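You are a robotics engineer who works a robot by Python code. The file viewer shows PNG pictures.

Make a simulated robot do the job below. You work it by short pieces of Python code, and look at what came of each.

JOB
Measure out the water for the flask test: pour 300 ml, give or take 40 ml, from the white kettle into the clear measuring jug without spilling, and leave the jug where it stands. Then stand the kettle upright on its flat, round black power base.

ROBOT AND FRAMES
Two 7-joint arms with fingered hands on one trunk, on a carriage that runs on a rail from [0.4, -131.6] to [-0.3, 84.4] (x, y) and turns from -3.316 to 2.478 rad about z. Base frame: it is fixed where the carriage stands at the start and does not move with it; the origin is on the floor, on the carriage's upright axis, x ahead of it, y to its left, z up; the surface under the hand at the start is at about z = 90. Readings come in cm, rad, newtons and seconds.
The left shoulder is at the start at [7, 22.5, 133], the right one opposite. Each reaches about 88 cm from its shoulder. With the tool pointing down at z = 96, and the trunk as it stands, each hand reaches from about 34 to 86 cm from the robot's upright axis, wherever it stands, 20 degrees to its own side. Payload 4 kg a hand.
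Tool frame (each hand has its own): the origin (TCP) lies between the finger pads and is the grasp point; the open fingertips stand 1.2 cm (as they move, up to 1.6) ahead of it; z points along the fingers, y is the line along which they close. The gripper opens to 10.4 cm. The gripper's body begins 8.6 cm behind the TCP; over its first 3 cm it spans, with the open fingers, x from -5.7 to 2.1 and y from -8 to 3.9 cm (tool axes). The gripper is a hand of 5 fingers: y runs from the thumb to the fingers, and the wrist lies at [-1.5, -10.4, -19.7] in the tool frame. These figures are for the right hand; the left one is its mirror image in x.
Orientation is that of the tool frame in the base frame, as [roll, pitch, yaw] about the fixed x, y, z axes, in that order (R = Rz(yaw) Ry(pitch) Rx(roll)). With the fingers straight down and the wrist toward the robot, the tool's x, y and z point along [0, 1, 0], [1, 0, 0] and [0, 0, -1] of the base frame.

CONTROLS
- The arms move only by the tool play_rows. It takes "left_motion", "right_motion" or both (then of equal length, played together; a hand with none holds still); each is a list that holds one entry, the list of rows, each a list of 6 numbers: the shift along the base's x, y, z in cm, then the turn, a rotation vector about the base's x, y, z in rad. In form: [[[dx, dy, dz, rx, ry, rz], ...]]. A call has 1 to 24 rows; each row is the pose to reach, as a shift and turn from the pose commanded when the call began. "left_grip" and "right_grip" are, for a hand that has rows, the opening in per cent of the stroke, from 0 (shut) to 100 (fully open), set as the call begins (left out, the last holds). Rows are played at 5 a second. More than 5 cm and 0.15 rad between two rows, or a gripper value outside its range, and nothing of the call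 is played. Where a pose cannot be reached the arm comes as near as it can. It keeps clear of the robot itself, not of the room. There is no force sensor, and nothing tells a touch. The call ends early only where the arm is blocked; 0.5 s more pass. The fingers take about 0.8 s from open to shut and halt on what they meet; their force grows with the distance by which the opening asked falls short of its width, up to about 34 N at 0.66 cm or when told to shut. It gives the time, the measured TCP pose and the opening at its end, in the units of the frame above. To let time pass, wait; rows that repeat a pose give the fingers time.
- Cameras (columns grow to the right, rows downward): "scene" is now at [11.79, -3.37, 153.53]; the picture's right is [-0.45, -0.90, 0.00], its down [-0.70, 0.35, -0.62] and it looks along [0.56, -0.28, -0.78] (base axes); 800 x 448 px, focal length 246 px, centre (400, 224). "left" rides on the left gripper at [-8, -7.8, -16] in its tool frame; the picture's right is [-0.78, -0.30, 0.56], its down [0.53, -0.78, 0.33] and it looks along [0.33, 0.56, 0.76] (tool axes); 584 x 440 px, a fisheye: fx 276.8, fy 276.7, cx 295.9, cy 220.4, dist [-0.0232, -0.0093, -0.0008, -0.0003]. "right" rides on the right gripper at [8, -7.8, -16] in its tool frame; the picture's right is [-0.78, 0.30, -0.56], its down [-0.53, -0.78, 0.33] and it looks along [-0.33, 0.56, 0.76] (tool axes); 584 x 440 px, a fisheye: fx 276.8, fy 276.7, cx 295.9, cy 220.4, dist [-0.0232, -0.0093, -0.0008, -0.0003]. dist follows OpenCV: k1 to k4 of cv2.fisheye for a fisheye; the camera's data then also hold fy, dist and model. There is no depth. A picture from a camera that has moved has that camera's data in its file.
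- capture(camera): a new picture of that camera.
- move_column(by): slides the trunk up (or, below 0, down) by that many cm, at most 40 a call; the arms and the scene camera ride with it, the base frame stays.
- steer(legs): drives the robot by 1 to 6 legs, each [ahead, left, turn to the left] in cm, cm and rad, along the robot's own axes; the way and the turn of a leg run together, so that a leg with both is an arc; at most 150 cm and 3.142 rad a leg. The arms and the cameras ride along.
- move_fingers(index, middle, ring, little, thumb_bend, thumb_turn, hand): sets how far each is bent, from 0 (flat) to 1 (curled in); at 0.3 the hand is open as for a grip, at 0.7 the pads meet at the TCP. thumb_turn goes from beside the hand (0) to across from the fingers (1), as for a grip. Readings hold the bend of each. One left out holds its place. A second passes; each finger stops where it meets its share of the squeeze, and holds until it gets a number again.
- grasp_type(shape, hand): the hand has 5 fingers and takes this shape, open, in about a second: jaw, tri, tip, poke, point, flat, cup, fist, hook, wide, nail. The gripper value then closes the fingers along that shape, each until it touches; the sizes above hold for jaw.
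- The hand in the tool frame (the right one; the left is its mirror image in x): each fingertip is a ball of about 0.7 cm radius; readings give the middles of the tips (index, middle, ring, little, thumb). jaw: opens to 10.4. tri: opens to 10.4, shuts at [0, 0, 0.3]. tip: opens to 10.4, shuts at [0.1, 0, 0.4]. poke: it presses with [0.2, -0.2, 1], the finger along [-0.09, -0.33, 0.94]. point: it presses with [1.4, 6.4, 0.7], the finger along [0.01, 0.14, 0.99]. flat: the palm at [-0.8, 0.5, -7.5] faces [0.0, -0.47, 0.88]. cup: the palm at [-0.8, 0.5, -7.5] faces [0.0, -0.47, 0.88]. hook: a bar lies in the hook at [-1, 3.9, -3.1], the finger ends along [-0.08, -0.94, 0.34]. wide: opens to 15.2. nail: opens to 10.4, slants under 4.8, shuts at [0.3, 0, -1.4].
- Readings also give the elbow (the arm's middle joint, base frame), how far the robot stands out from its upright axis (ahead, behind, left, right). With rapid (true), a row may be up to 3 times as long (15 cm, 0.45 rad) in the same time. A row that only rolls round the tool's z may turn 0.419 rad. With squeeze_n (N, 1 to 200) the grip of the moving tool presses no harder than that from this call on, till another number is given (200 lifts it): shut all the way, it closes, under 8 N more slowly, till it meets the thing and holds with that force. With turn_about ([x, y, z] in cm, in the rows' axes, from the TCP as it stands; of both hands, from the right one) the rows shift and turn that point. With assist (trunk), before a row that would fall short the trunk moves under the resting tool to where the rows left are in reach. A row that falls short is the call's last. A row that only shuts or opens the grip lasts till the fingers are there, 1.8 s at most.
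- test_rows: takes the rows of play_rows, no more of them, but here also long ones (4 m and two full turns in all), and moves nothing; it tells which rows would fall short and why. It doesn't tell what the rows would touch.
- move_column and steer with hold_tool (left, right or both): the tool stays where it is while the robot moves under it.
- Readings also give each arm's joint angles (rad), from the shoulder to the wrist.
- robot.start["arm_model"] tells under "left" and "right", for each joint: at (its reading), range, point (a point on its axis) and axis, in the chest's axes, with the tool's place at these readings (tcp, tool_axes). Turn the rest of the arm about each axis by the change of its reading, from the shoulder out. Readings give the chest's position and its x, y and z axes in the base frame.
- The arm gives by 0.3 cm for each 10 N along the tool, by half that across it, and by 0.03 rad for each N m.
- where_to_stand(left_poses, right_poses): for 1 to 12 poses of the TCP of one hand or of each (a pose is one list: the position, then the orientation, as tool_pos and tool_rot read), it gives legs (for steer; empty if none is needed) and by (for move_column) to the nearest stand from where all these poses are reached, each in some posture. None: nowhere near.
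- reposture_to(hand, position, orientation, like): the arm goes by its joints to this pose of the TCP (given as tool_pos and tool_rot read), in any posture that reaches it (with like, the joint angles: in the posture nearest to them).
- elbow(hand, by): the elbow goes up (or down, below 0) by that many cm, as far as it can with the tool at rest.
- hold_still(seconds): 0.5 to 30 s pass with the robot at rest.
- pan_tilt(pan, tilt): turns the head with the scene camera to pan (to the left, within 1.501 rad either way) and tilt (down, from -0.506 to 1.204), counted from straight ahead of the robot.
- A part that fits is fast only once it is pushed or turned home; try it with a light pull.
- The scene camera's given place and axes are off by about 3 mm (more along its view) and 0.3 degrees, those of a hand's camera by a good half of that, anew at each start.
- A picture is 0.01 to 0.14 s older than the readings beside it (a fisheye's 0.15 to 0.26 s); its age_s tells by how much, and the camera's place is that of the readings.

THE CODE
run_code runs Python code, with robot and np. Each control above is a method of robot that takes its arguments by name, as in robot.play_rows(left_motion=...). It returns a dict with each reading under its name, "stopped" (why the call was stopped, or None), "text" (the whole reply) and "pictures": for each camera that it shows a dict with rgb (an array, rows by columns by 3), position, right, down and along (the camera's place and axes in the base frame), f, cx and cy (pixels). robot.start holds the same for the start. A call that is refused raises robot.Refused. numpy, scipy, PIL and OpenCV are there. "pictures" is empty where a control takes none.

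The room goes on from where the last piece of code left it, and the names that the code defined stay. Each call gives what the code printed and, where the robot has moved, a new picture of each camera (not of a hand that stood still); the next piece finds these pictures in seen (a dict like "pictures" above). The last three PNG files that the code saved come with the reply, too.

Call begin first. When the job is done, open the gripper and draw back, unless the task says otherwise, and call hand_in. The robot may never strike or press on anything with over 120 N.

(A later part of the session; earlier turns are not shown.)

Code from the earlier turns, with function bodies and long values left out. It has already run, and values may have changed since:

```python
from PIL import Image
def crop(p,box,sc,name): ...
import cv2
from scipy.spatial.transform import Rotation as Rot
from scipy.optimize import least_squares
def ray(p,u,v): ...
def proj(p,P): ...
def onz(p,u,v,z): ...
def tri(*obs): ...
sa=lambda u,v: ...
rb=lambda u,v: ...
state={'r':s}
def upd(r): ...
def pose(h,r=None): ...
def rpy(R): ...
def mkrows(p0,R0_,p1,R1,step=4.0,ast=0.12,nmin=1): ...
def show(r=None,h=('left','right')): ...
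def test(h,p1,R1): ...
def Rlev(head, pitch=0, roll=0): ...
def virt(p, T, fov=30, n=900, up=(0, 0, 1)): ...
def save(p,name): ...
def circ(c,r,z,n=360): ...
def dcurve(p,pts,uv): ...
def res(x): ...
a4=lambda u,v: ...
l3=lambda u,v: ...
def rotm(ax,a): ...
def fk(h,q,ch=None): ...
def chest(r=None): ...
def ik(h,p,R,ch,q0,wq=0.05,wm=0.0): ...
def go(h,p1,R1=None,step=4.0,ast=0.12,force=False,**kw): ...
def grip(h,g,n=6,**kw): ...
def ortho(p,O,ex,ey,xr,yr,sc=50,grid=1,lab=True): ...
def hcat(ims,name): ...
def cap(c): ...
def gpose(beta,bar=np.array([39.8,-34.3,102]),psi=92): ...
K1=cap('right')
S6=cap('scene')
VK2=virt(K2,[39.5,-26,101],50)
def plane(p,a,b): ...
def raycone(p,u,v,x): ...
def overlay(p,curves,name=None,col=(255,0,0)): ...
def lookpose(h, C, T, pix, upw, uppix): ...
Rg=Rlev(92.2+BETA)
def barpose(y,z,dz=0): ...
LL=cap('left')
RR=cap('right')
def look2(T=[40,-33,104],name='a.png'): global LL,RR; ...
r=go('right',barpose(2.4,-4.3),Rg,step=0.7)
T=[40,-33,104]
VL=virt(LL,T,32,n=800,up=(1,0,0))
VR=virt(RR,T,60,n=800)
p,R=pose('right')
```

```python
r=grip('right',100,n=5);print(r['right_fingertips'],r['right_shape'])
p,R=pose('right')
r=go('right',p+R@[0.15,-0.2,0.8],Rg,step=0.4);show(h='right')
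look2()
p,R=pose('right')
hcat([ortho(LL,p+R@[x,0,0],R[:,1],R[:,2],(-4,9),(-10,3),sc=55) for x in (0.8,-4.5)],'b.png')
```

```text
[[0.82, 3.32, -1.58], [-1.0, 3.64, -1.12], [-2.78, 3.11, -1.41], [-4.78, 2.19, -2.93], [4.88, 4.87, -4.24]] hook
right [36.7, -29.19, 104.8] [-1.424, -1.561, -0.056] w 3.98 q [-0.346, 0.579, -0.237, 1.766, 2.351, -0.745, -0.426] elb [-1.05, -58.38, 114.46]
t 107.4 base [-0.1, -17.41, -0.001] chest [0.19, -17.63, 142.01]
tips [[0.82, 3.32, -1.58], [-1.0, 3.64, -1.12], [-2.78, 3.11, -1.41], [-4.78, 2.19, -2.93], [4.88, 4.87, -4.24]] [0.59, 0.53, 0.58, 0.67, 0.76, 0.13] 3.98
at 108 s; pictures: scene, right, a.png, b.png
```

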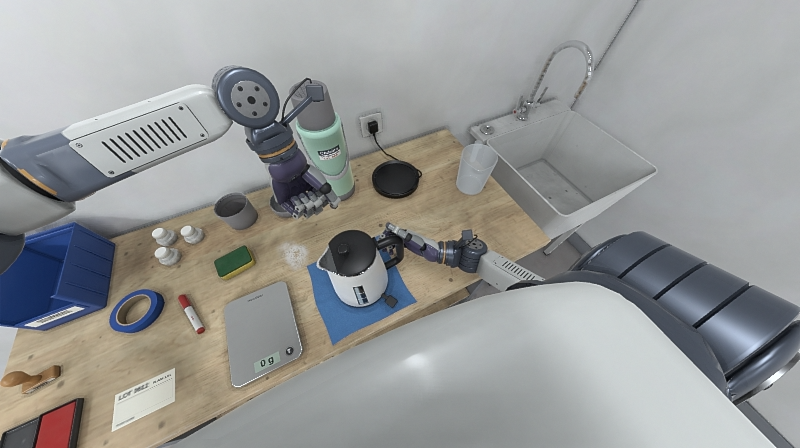

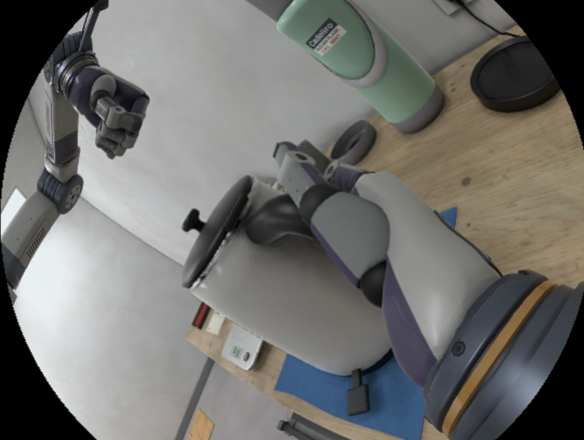

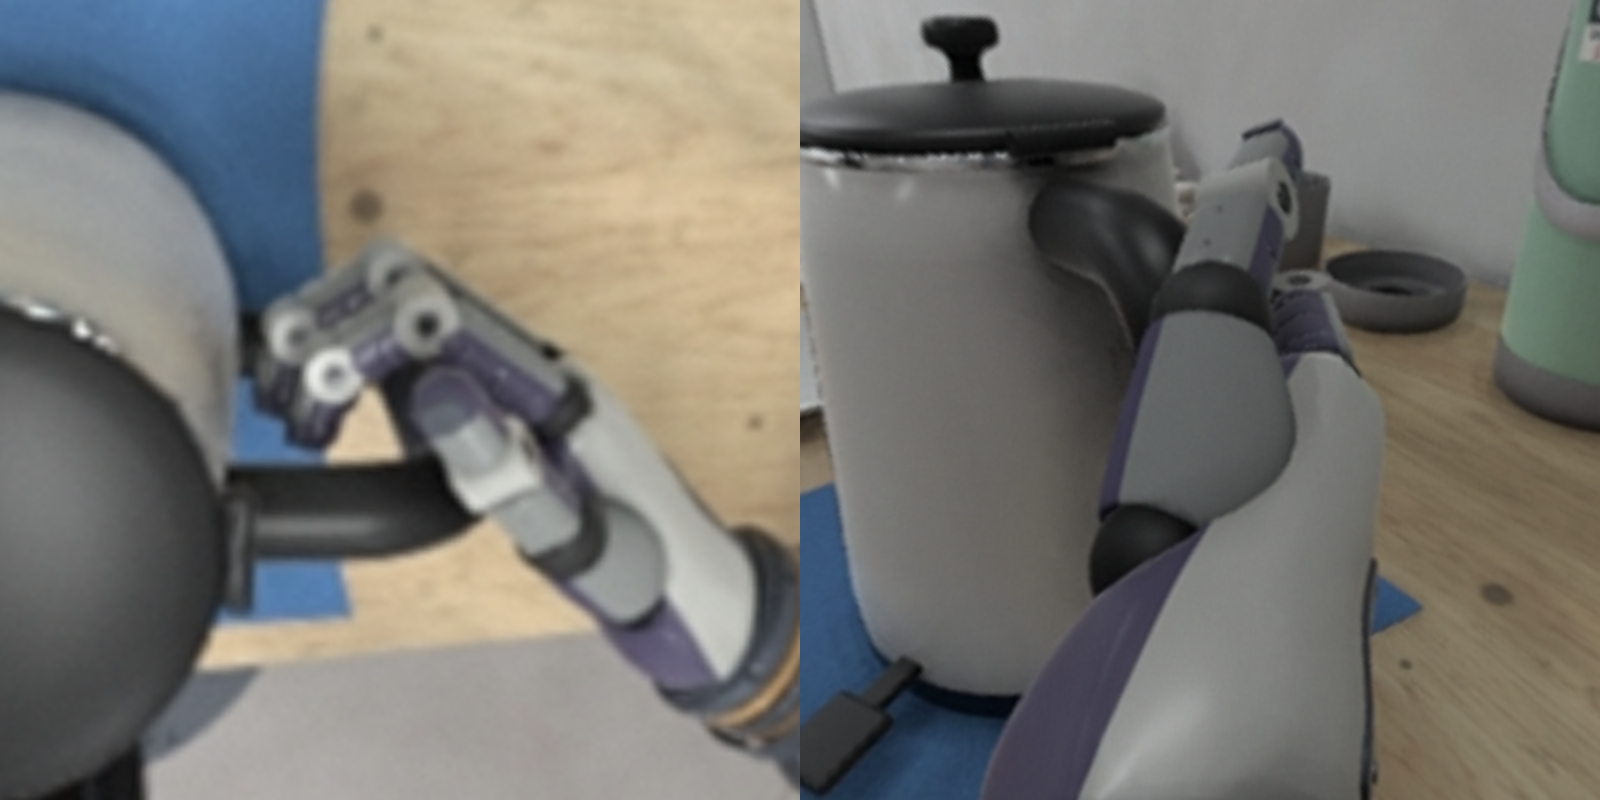

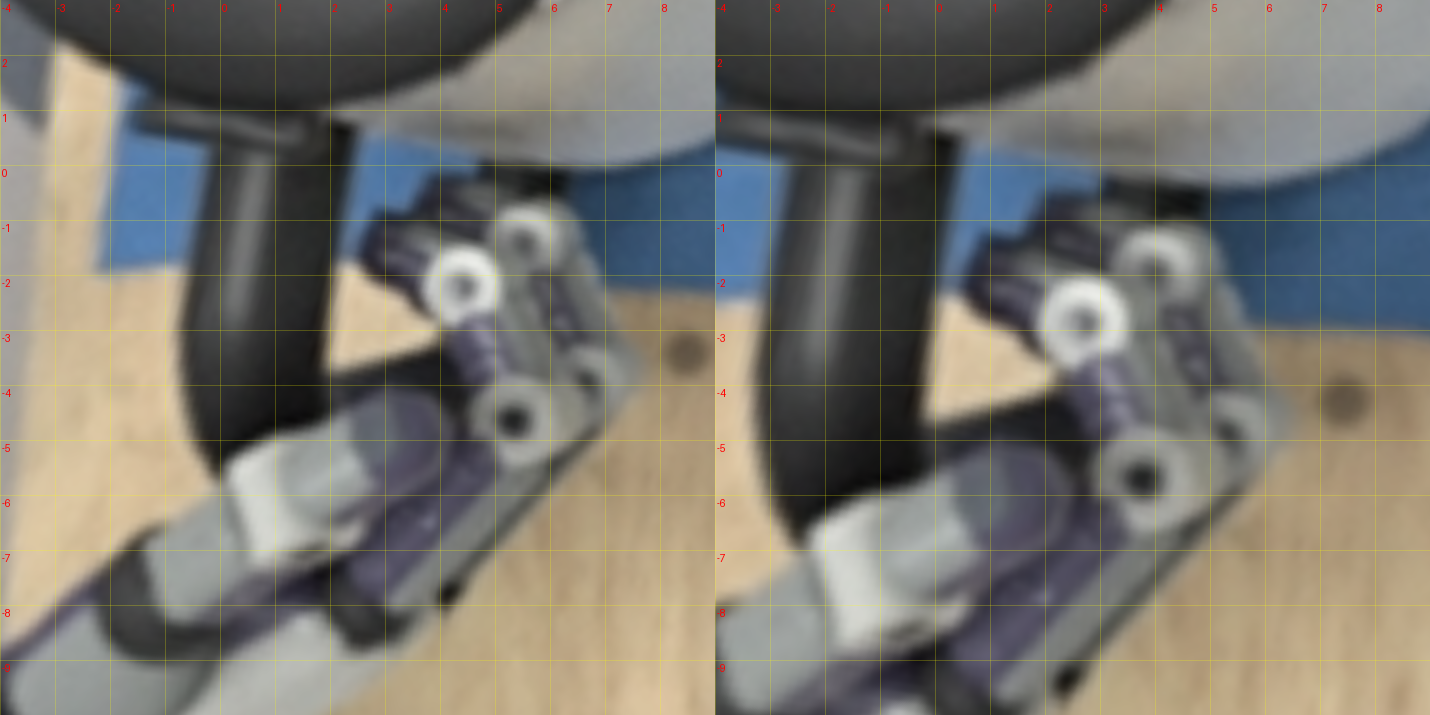

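```python
RR_open=RR
r=grip('right',65,n=4);print(r['right_fingertips'],r['right_gripper_width'])
r=grip('right',0,n=8,squeeze_n=200);show(h='right')
look2()
p,R=pose('right')
hcat([ortho(LL,p+R@[x,0,0],R[:,1],R[:,2],(-4,9),(-10,3),sc=55) for x in (0.8,-4.5)],'b.png')
```

```text
[[0.67, 1.27, -3.01], [-1.0, 1.44, -2.49], [-2.75, 1.17, -3.02], [-4.47, 0.8, -3.88], [4.19, 5.31, -4.3]] 2.44
right [36.77, -28.95, 104.85] [-0.513, -1.569, -0.961] w 0.95 q [-0.342, 0.574, -0.239, 1.765, 2.351, -0.75, -0.431] elb [-0.64, -58.33, 114.04]
t 112.2 base [-0.1, -17.41, -0.001] chest [0.05, -17.54, 142.05]
tips [[0.67, -0.25, -4.71], [-0.94, -0.26, -4.86], [-2.71, -0.28, -5.11], [-4.51, 0.38, -4.52], [5.0, 4.86, -4.23]] [0.92, 0.94, 0.92, 0.82, 0.75, 0.13] 0.8
at 113 s; pictures: scene, right, a.png, b.png
```

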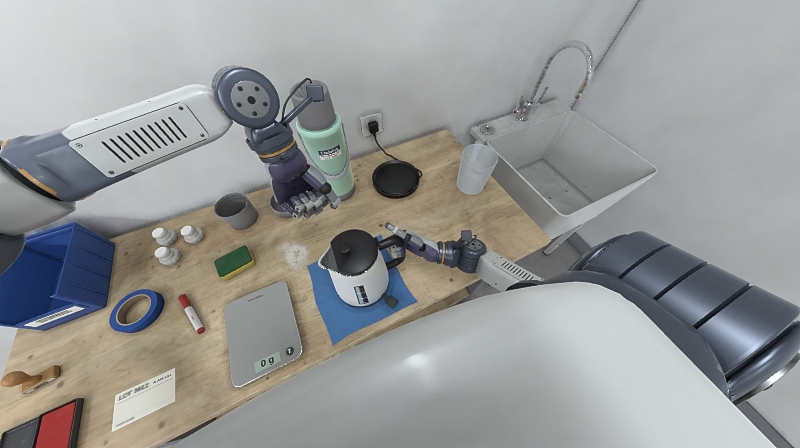

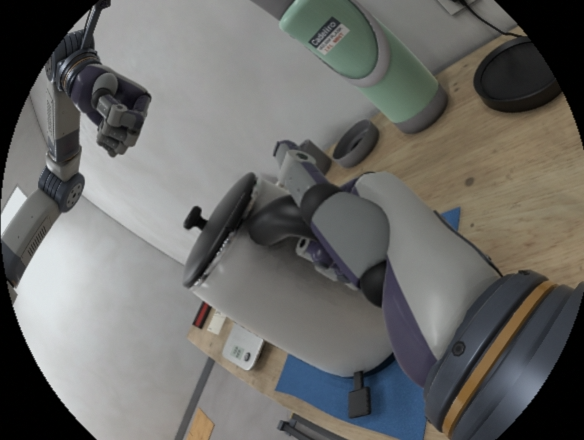

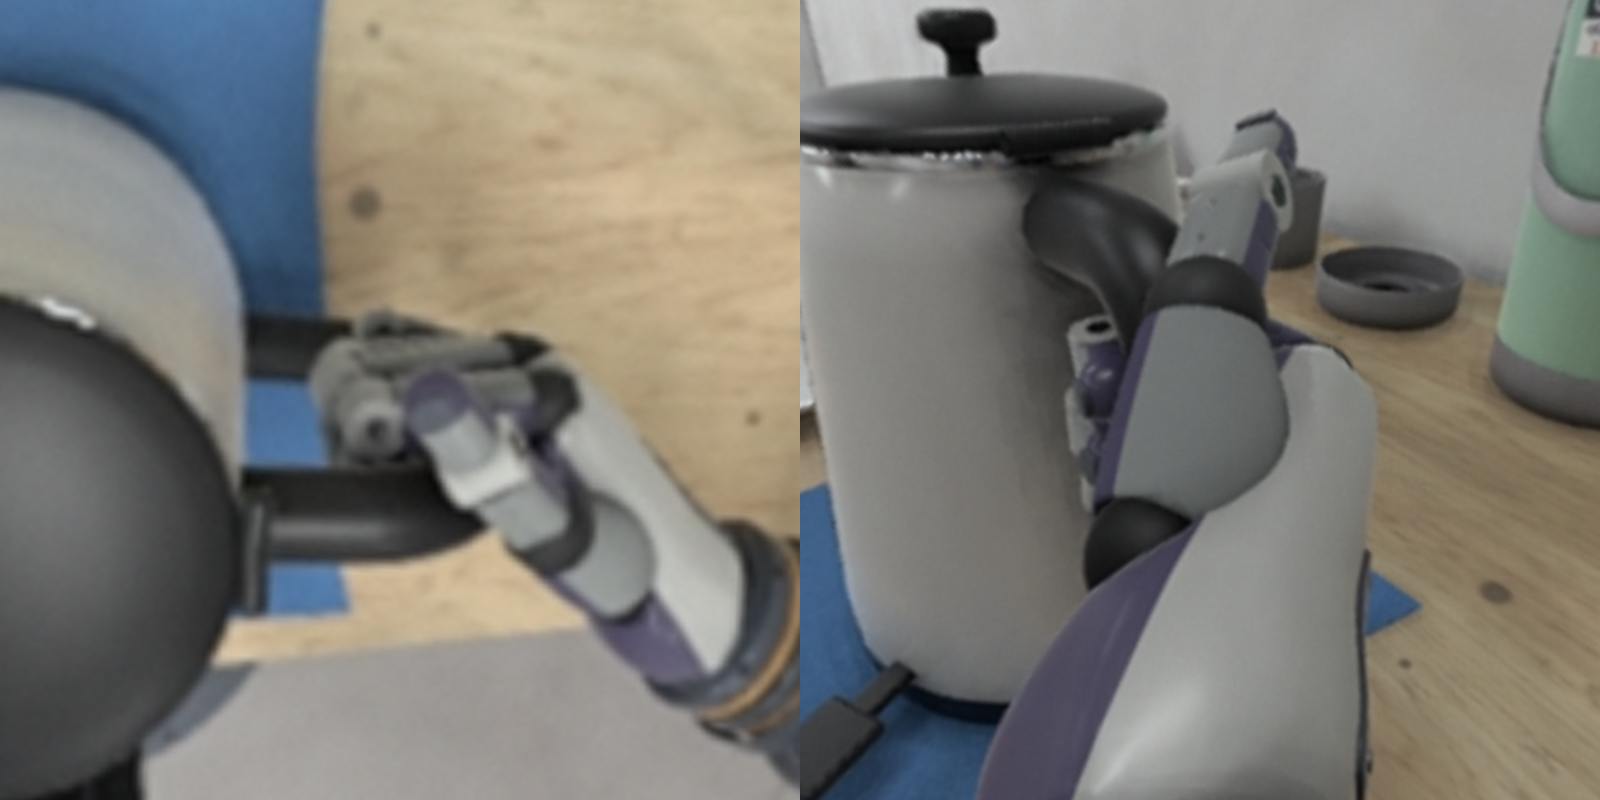

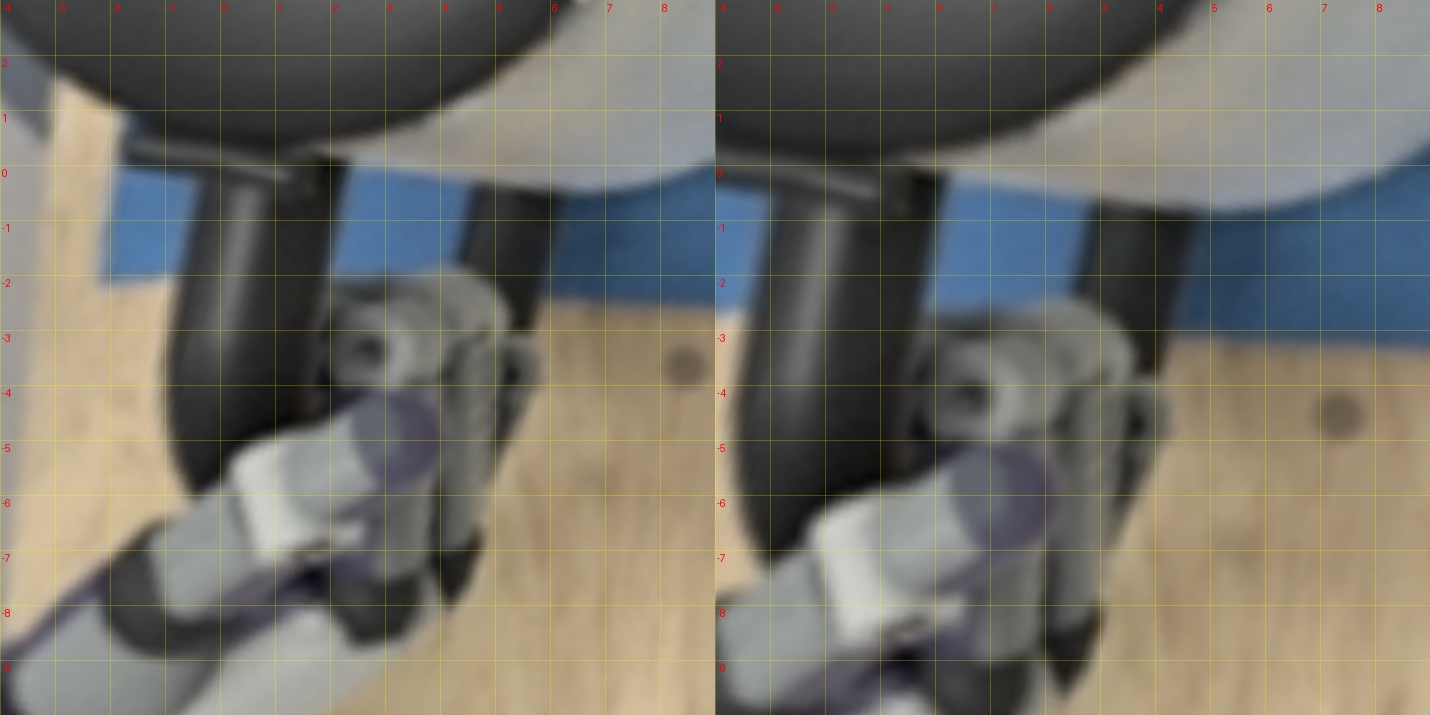

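```python
RR_ref=RR;LL_ref=LL;r_ref=state['r']
r=upd(robot.play_rows(right_motion=[[[0,0,0.25*i,0,0,0] for i in range(1,9)]]));show(h='right')
look2()
p,R=pose('right');print('rot from ref (deg)',np.degrees(Rot.from_matrix(R@pose('right',r_ref)[1].T).as_rotvec()))
hcat([Image.fromarray(x['rgb']).crop((150,130,450,440)).resize((900,930),Image.LANCZOS) for x in (RR_ref,RR)],'b.png')
```

```text
right [36.69, -29.41, 106.62] [-2.484, -1.555, 1.002] w 0.31 q [-0.36, 0.625, -0.237, 1.838, 2.351, -0.693, -0.389] elb [-0.65, -59.81, 115.34]
t 114.8 base [-0.1, -17.41, -0.001] chest [0.15, -17.74, 142.0]
tips [[0.76, -0.92, -5.56], [-0.99, -1.01, -6.5], [-2.61, -1.02, -6.18], [-4.35, -0.01, -5.28], [4.93, 4.74, -4.13]] [0.98, 1.0, 1.0, 0.88, 0.75, 0.13] 0.27
rot from ref (deg) [-0.839  0.327 -0.458]
at 115 s; pictures: scene, right, a.png, b.png
```

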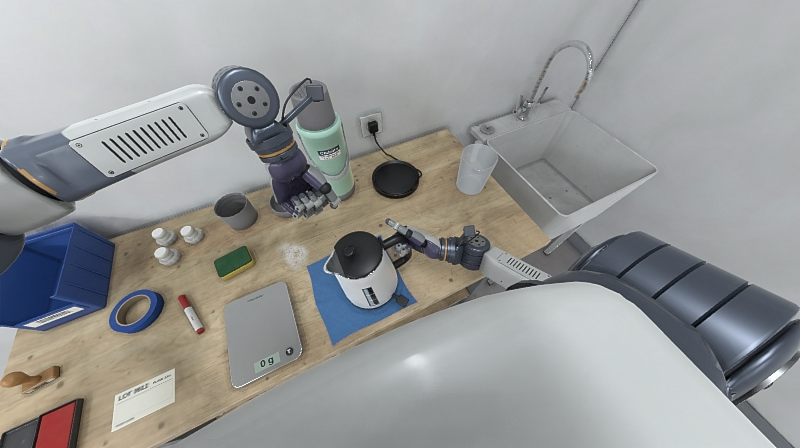

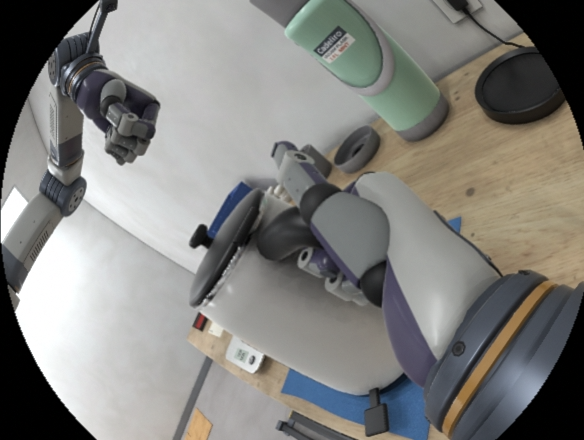

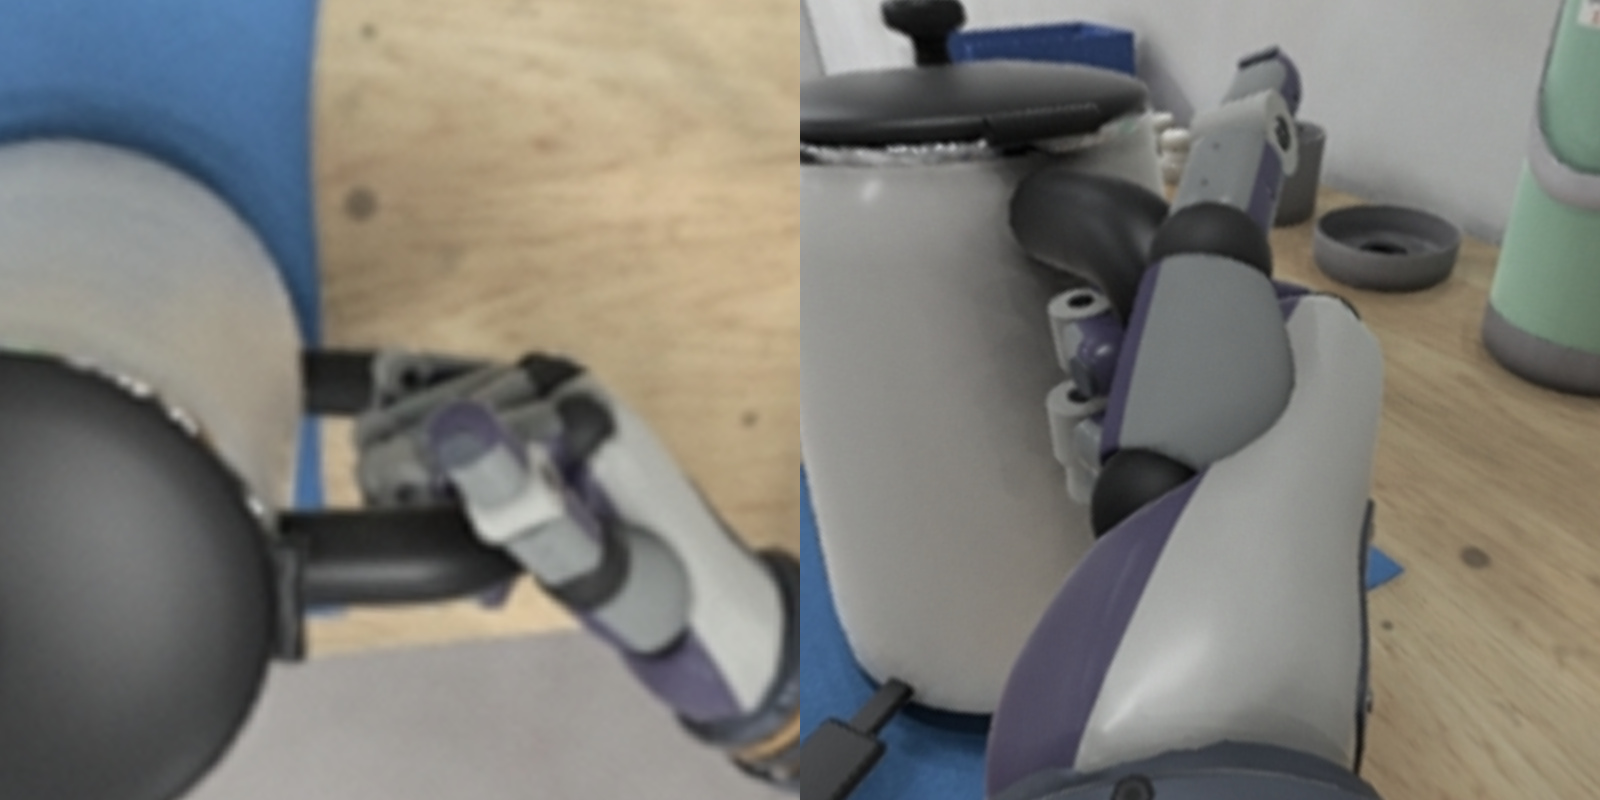

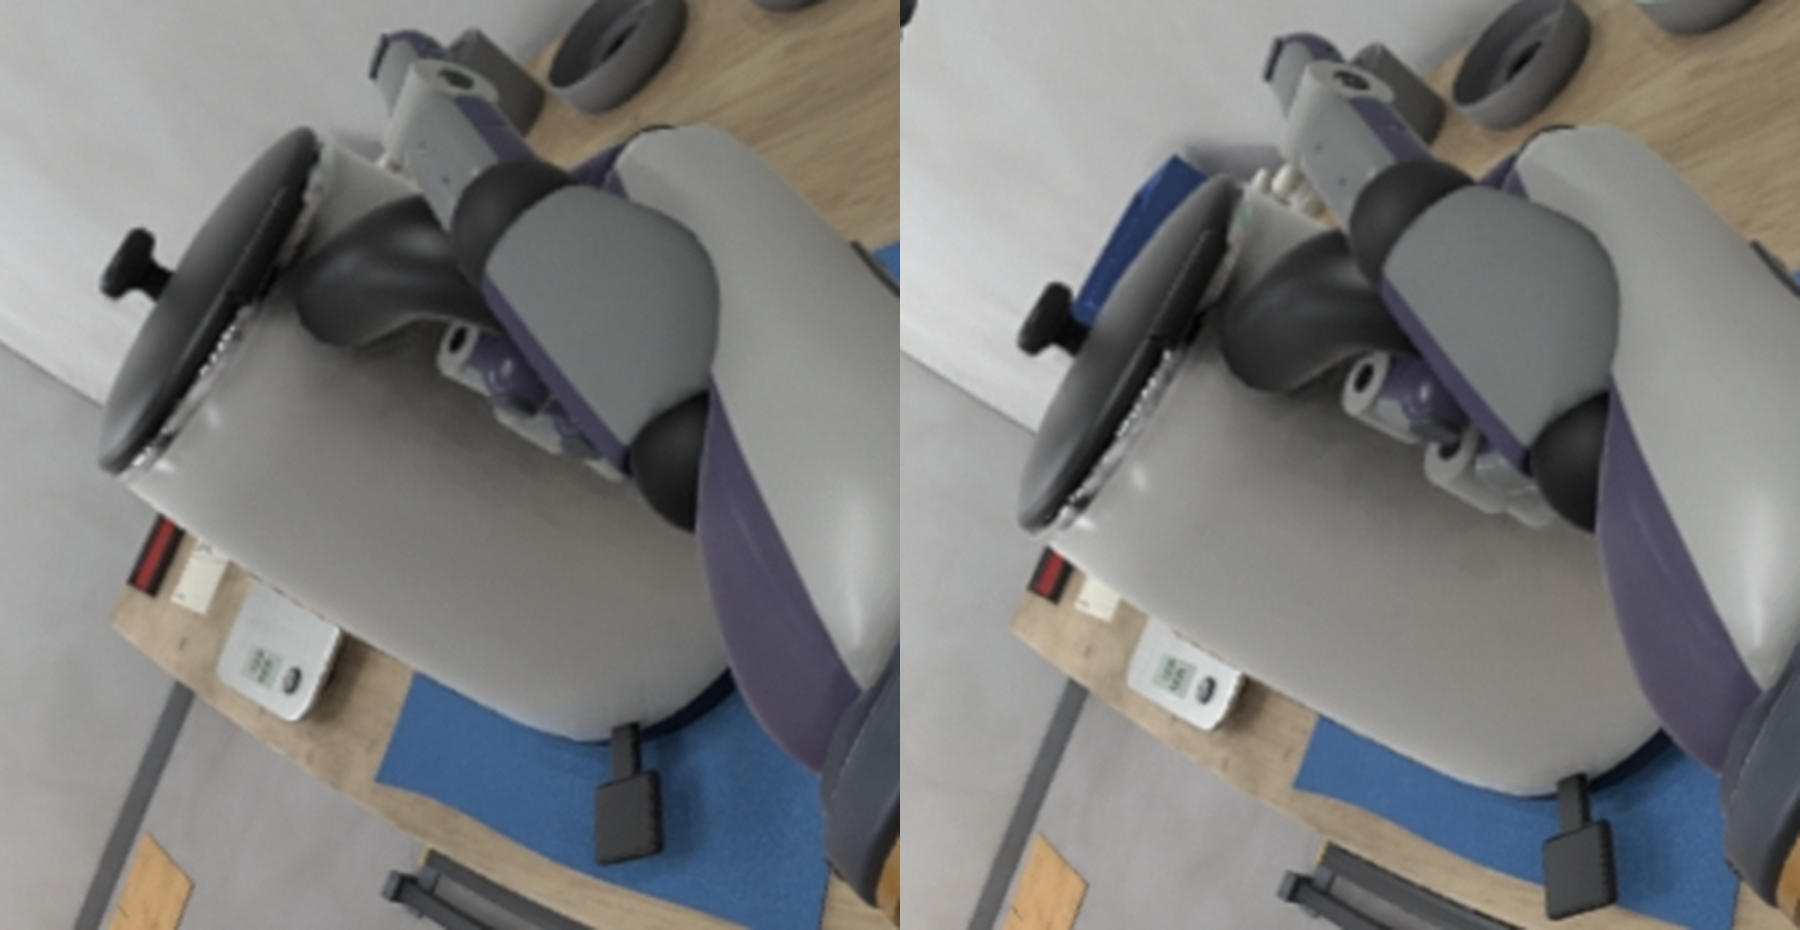

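```python
print('paddle',tri((VK2,224,642),(K1,258,437),a4(612,810),l3(820,678)))
print('paddle2',tri((VK2,224,642),a4(612,810),sa(487,752),rb(198,552),(S6,392.5,298)))
K0p=np.array([39.37,-21.4,90.1]);K0R=rotm([0,0,1],np.radians(92.2))
KF={'knob':[39.33,-19.94,112.62],'hinge':[39.64,-27.86,110.2],'paddle':tri((VK2,224,642),a4(612,810),sa(487,752),rb(198,552))[0],'spout':[39.08,-13.45,109.85]}
KF={k:K0R.T@(np.array(v)-K0p) for k,v in KF.items()};print(KF)
def kr(z): return 8.03+(6.09-8.03)*(z-1.9)/17.4
def kmodel():
    c=[circ([0,0],kr(1.9),1.9,200),circ([0,0],6.1,19.9,200),circ([0,0],7.5,0,200),circ(KF['knob'],1.15,22.6,40)]
    c+=[np.array([v]) for v in KF.values()]
    t=np.linspace(0,1,40)[:,None]
    c+=[np.array([-13.15,0,6])*(1-t)+np.array([-12.7,0,15])*t, np.array([-6.3,0,18])*(1-t)+np.array([-10,0,18.1])*t]
    return c
def kdraw(p,kp,kR,name=None): return overlay(p,[c@kR.T+kp for c in kmodel()],name)
def kfit(pts,sil,kp,kR,verbose=True):
    def un(x): return kp+x[:3],Rot.from_rotvec(x[3:]).as_matrix()@kR
    t=np.linspace(8,90,2500)
    def f(x):
        a,B=un(x);o=[]
        for p,n,u,v in pts:
            oo,d=ray(p,u,v);X=a+B@KF[n]-oo;o+=list(X-d*(X@d))
        for p,u,v in sil:
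            oo,d=ray(p,u,v);P=(oo+t[:,None]*d-a)@B
            o.append(np.min(np.hypot(P[:,0],P[:,1])-kr(P[:,2])))
        return np.r_[o,x[:3]*0.003,x[3:]*0.03]
    o=least_squares(f,np.zeros(6),diff_step=None);a,B=un(o.x)
    if verbose:
        e=Rot.from_matrix(B).as_euler('ZYX',degrees=True);print('pos',a,'heading,tilt fwd,roll',e,'max res',np.abs(o.fun).max().round(2),'lowest',(circ([0,0],7.5,0)@B.T+a)[:,2].min().round(2))
    return a,B
SS=cap('scene')
A=virt(RR,[39,-24,103],75,n=900);B_=virt(SS,[39,-24,103],32,n=900);C_=virt(LL,[39,-24,103],50,n=900,up=(1,0,0))
save(A,'a.png');save(B_,'b.png');save(C_,'c.png')
```

```text
paddle (array([ 30.009, -27.698,  92.306]), [0.18, 0.2, 0.24, 0.16])
paddle2 (array([ 30.028, -27.625,  92.451]), [0.21, 0.16, 0.3, 0.26, 0.18])
{'knob': array([ 1.46 , -0.016, 22.52 ]), 'hinge': array([-6.466, -0.022, 20.1  ]), 'paddle': array([-5.911,  9.6  ,  2.381]), 'spout': array([ 7.955, -0.015, 19.75 ])}
at 115 s; pictures: a.png, b.png, c.png
```

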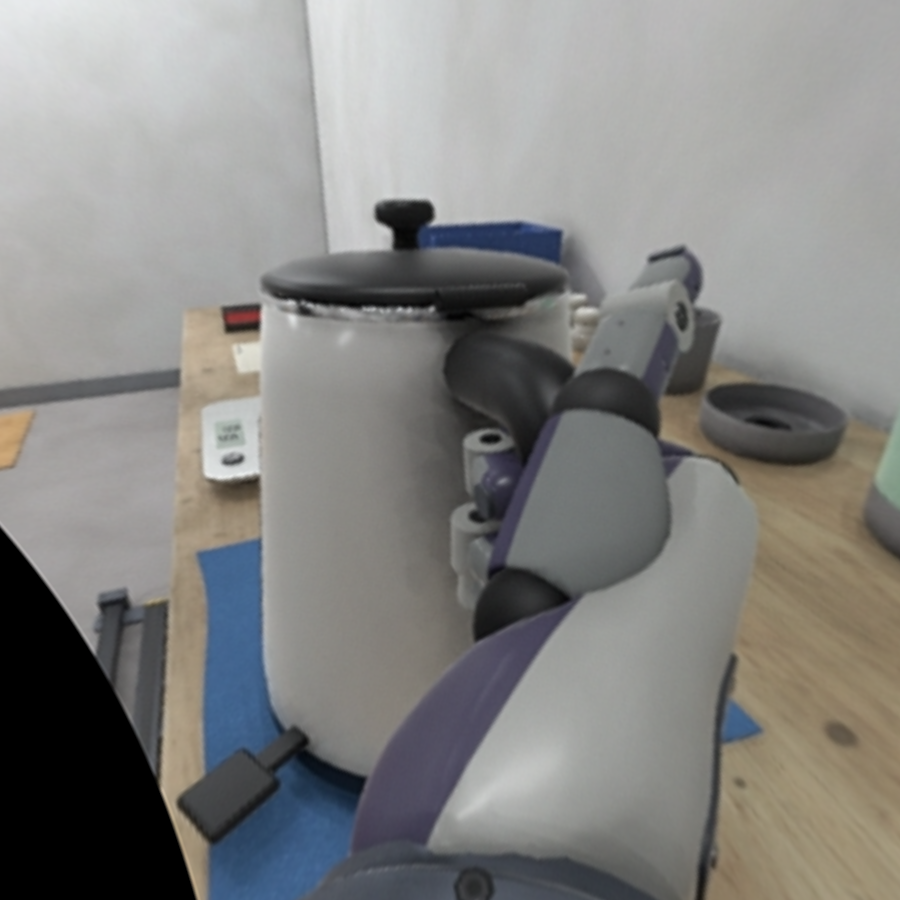

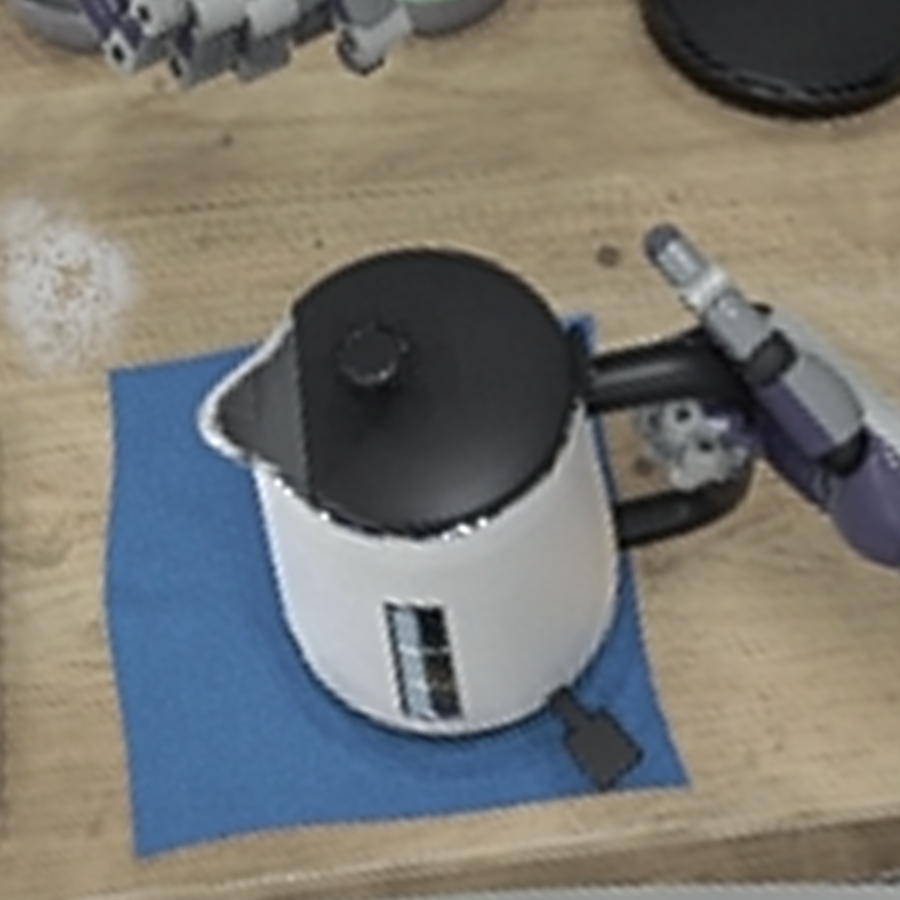

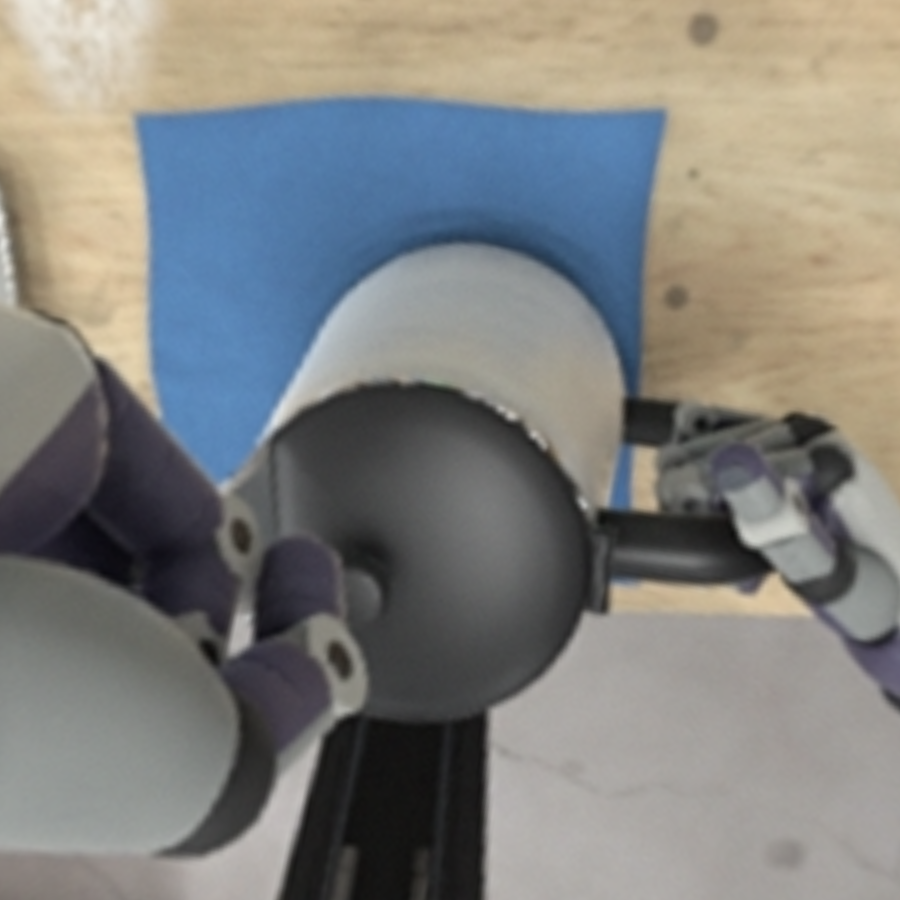

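```python
kp,kR=kfit([(A,'knob',405,208),(A,'hinge',482,298),(A,'paddle',228,792),(B_,'knob',372,352),(B_,'paddle',603,750),(B_,'spout',200,420),(C_,'hinge',601,572),(C_,'knob',352,594)],
  [(A,261,330),(A,261,500),(A,264,660),(A,571,320),(B_,264,510),(B_,283,600),(B_,597,460),(B_,615,540),(C_,290,395),(C_,618,460)],K0p,K0R)
p,R=pose('right')
print('bar in tool',[R.T@(kp+kR@np.array(x)-p) for x in ([-13.15,0,6],[-12.7,0,15])])
hcat([kdraw(A,kp,kR),kdraw(B_,kp,kR)],'a.png')
```

```text
pos [ 37.425 -23.956  90.536] heading,tilt fwd,roll [89.806  3.214  1.704] max res 0.49 lowest 90.06
bar in tool [array([-9.469,  0.27 , -7.278]), array([-0.499,  0.553, -6.465])]
at 115 s; pictures: a.png
```

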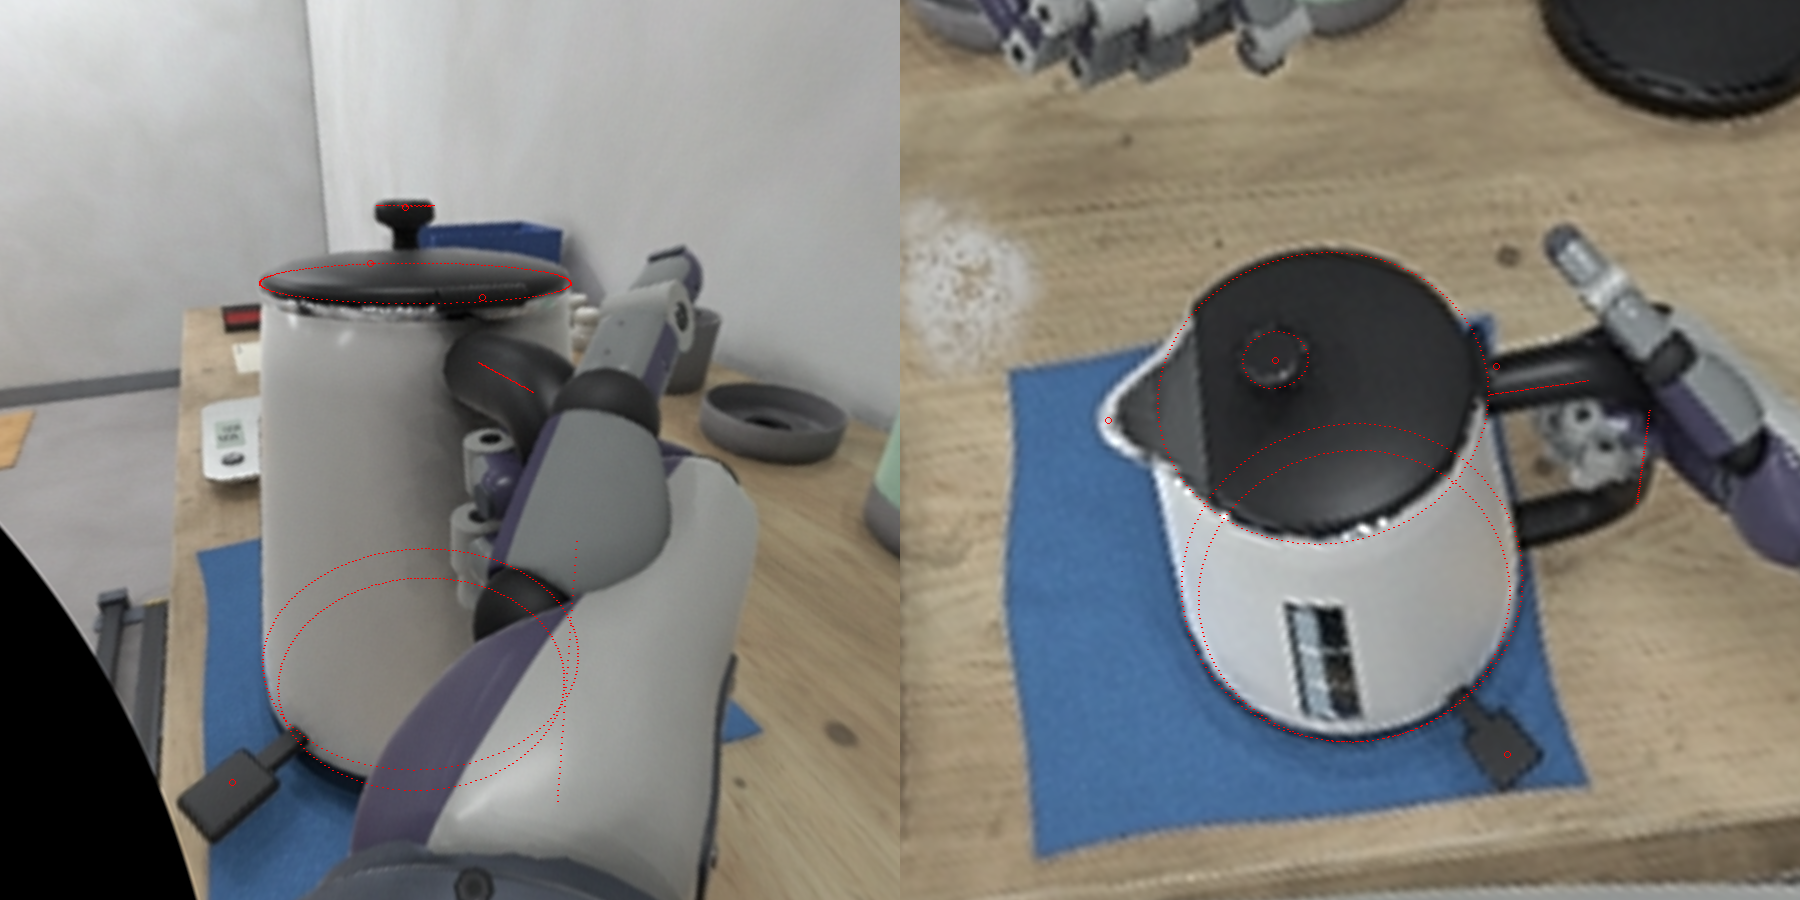

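```python
def kviews(T,name='a.png',kp_=None,kR_=None):
    global A,B_,C_,LL,RR,SS
    r=upd(robot.hold_still(seconds=0.6));print('tips',r['right_fingertips'],r['right_bend'],r['right_gripper_width'])
    LL=cap('left');RR=cap('right');SS=cap('scene')
    A=virt(RR,T,75,n=900);B_=virt(SS,T,32,n=900);C_=virt(LL,T,50,n=900,up=(1,0,0))
    for v,n in((A,'a.png'),(B_,'b.png'),(C_,'c.png')):
        if kp_ is None: save(v,n)
        else: kdraw(v,kp_,kR_,n)
RR1=RR
r=upd(robot.play_rows(right_motion=[[[0,0,0.25*i,0,0,0] for i in range(1,9)]]));show(h='right')
p,R=pose('right');print('rot from ref (deg)',np.degrees(Rot.from_matrix(R@pose('right',r_ref)[1].T).as_rotvec()))
kviews([39,-24,104])
```

```text
right [36.76, -29.26, 108.76] [-2.315, -1.565, 0.833] w 0.24 q [-0.374, 0.654, -0.223, 1.908, 2.347, -0.656, -0.342] elb [-1.2, -60.42, 115.82]
t 118.1 base [-0.1, -17.41, -0.001] chest [0.15, -17.73, 142.0]
rot from ref (deg) [-0.331  0.164 -0.458]
tips [[0.7, -0.81, -5.69], [-0.97, -1.08, -6.62], [-2.7, -1.28, -6.69], [-4.4, -0.25, -5.46], [5.0, 4.82, -4.14]] [0.99, 1.0, 1.0, 0.9, 0.75, 0.13] 0.24
at 119 s; pictures: scene, right, a.png, b.png, c.png
```

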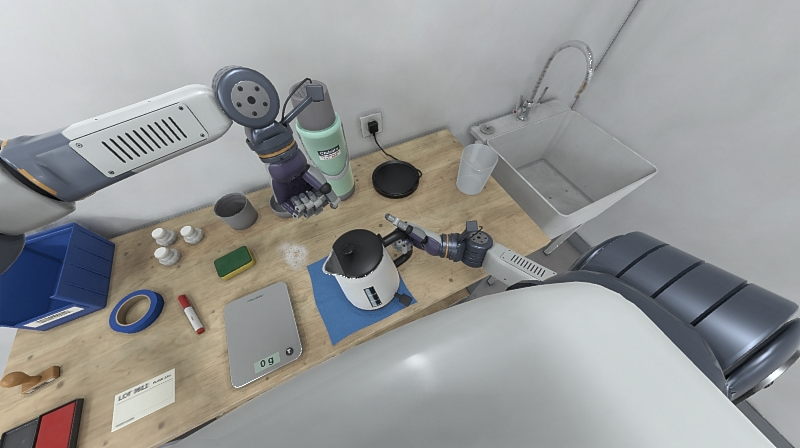

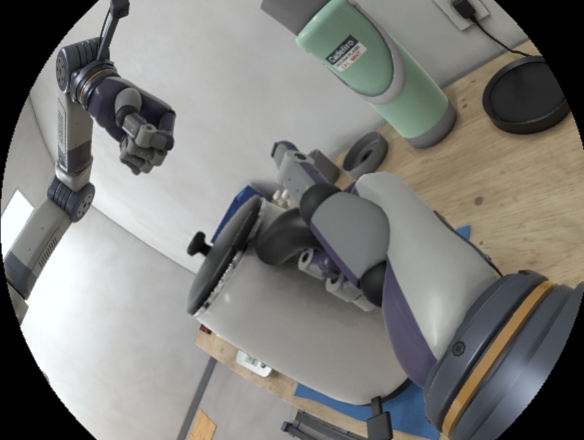

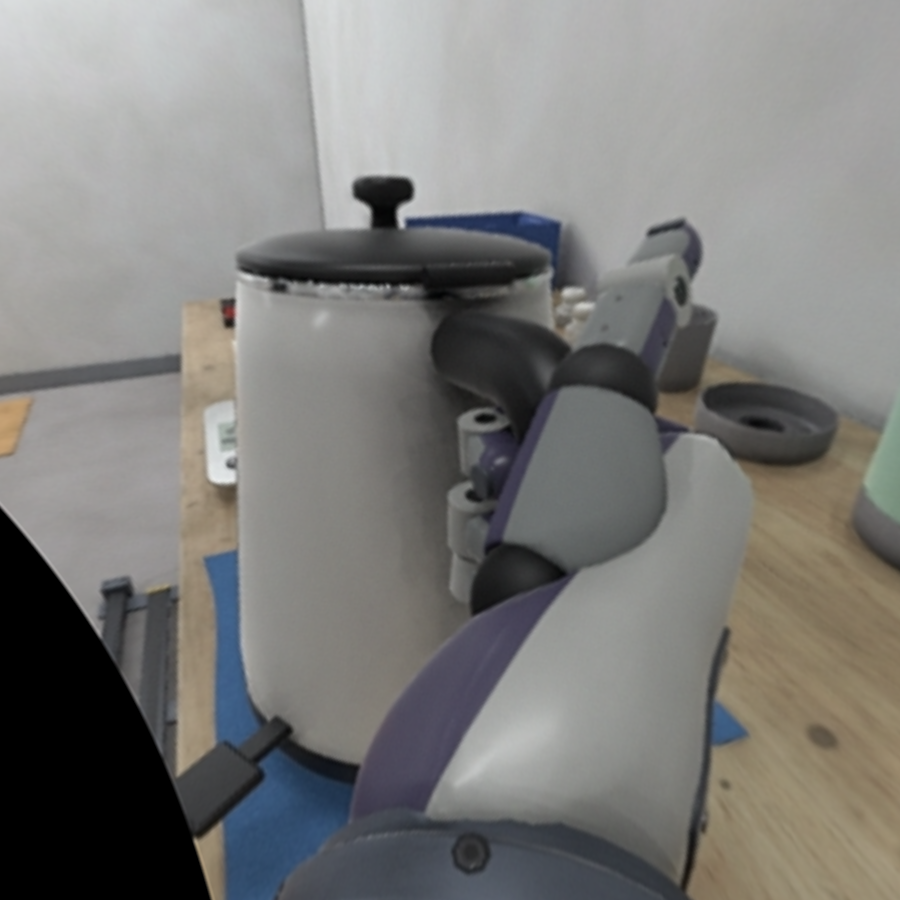

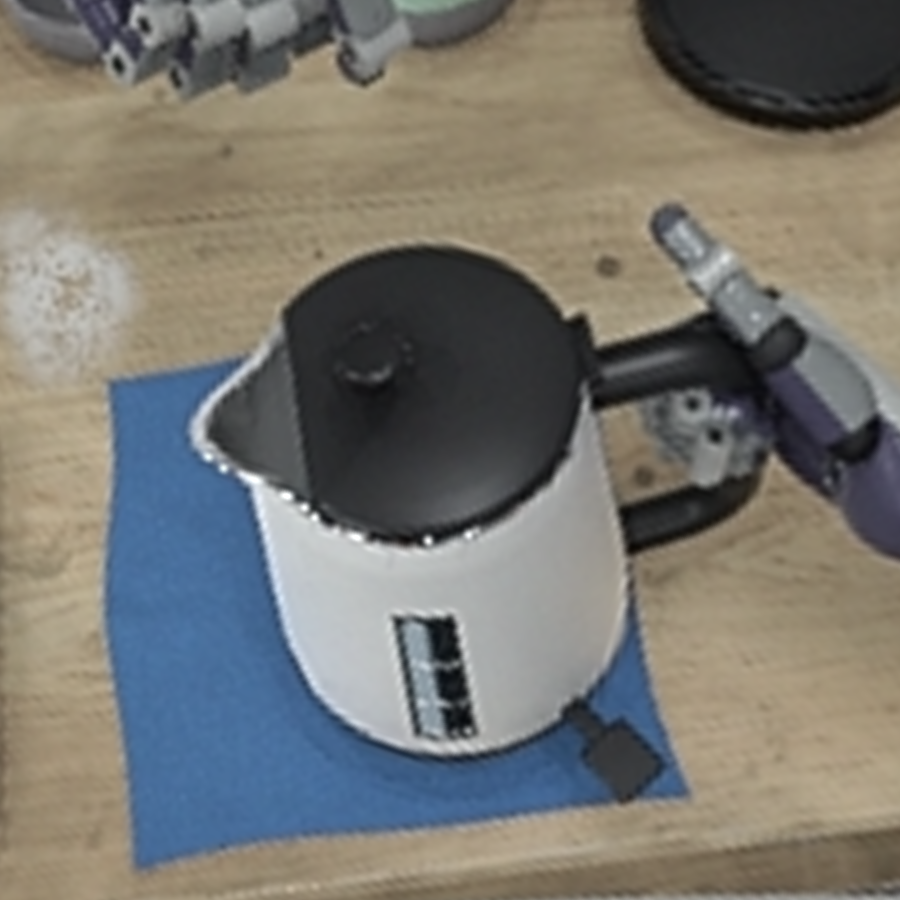

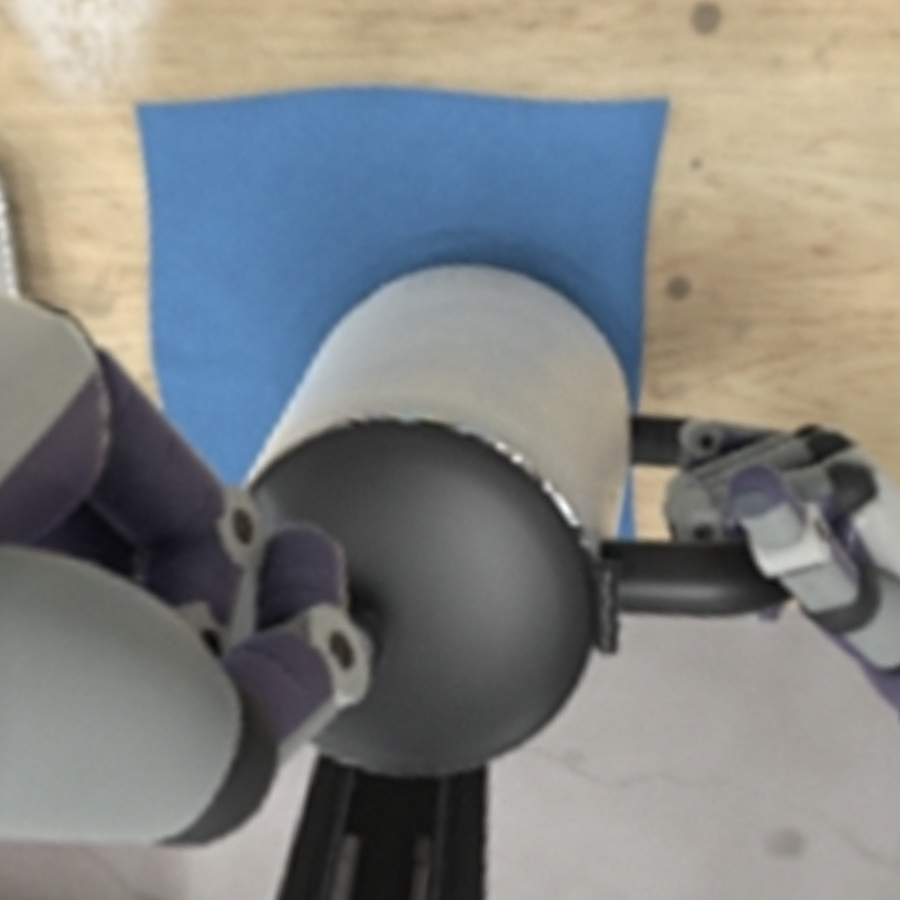

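```python
kp,kR=kfit([(A,'knob',383,185),(A,'hinge',470,274),(A,'paddle',214,787),(B_,'knob',370,353),(B_,'paddle',622,759),(B_,'spout',195,430),(C_,'hinge',608,606)],
  [(A,237,310),(A,238,480),(A,241,640),(A,552,310),(B_,258,520),(B_,278,615),(B_,602,450),(B_,624,560),(C_,290,415),(C_,624,480)],kp,kR)
p,R=pose('right')
print('bar in tool',[R.T@(kp+kR@np.array(x)-p) for x in ([-13.15,0,6],[-12.7,0,15])])
KinT=(R.T@(kp-p),R.T@kR)
RR2=RR
r=upd(robot.hold_still(seconds=8));RR3=cap('right');print(r['right_fingertips'])
def cmp(p1,p2,name):
    a=cv2.cvtColor(p1['rgb'],cv2.COLOR_RGB2GRAY).astype(float);b=cv2.cvtColor(p2['rgb'],cv2.COLOR_RGB2GRAY).astype(float)
    im=np.clip(np.stack([a,b,b],-1)*1.3,0,255).astype(np.uint8)
    Image.fromarray(im).crop((150,130,450,440)).resize((900,930),Image.LANCZOS).save(name)
cmp(RR2,RR3,'a.png')
```

```text
pos [ 36.317 -23.998  92.617] heading,tilt fwd,roll [93.271  3.502  3.016] max res 0.65 lowest 92.01
bar in tool [array([-9.389, -0.013, -7.446]), array([-0.44 ,  0.454, -6.499])]
[[0.7, -0.81, -5.69], [-0.97, -1.08, -6.62], [-2.7, -1.28, -6.69], [-4.4, -0.25, -5.46], [5.0, 4.82, -4.14]]
at 127 s; pictures: scene, a.png
```

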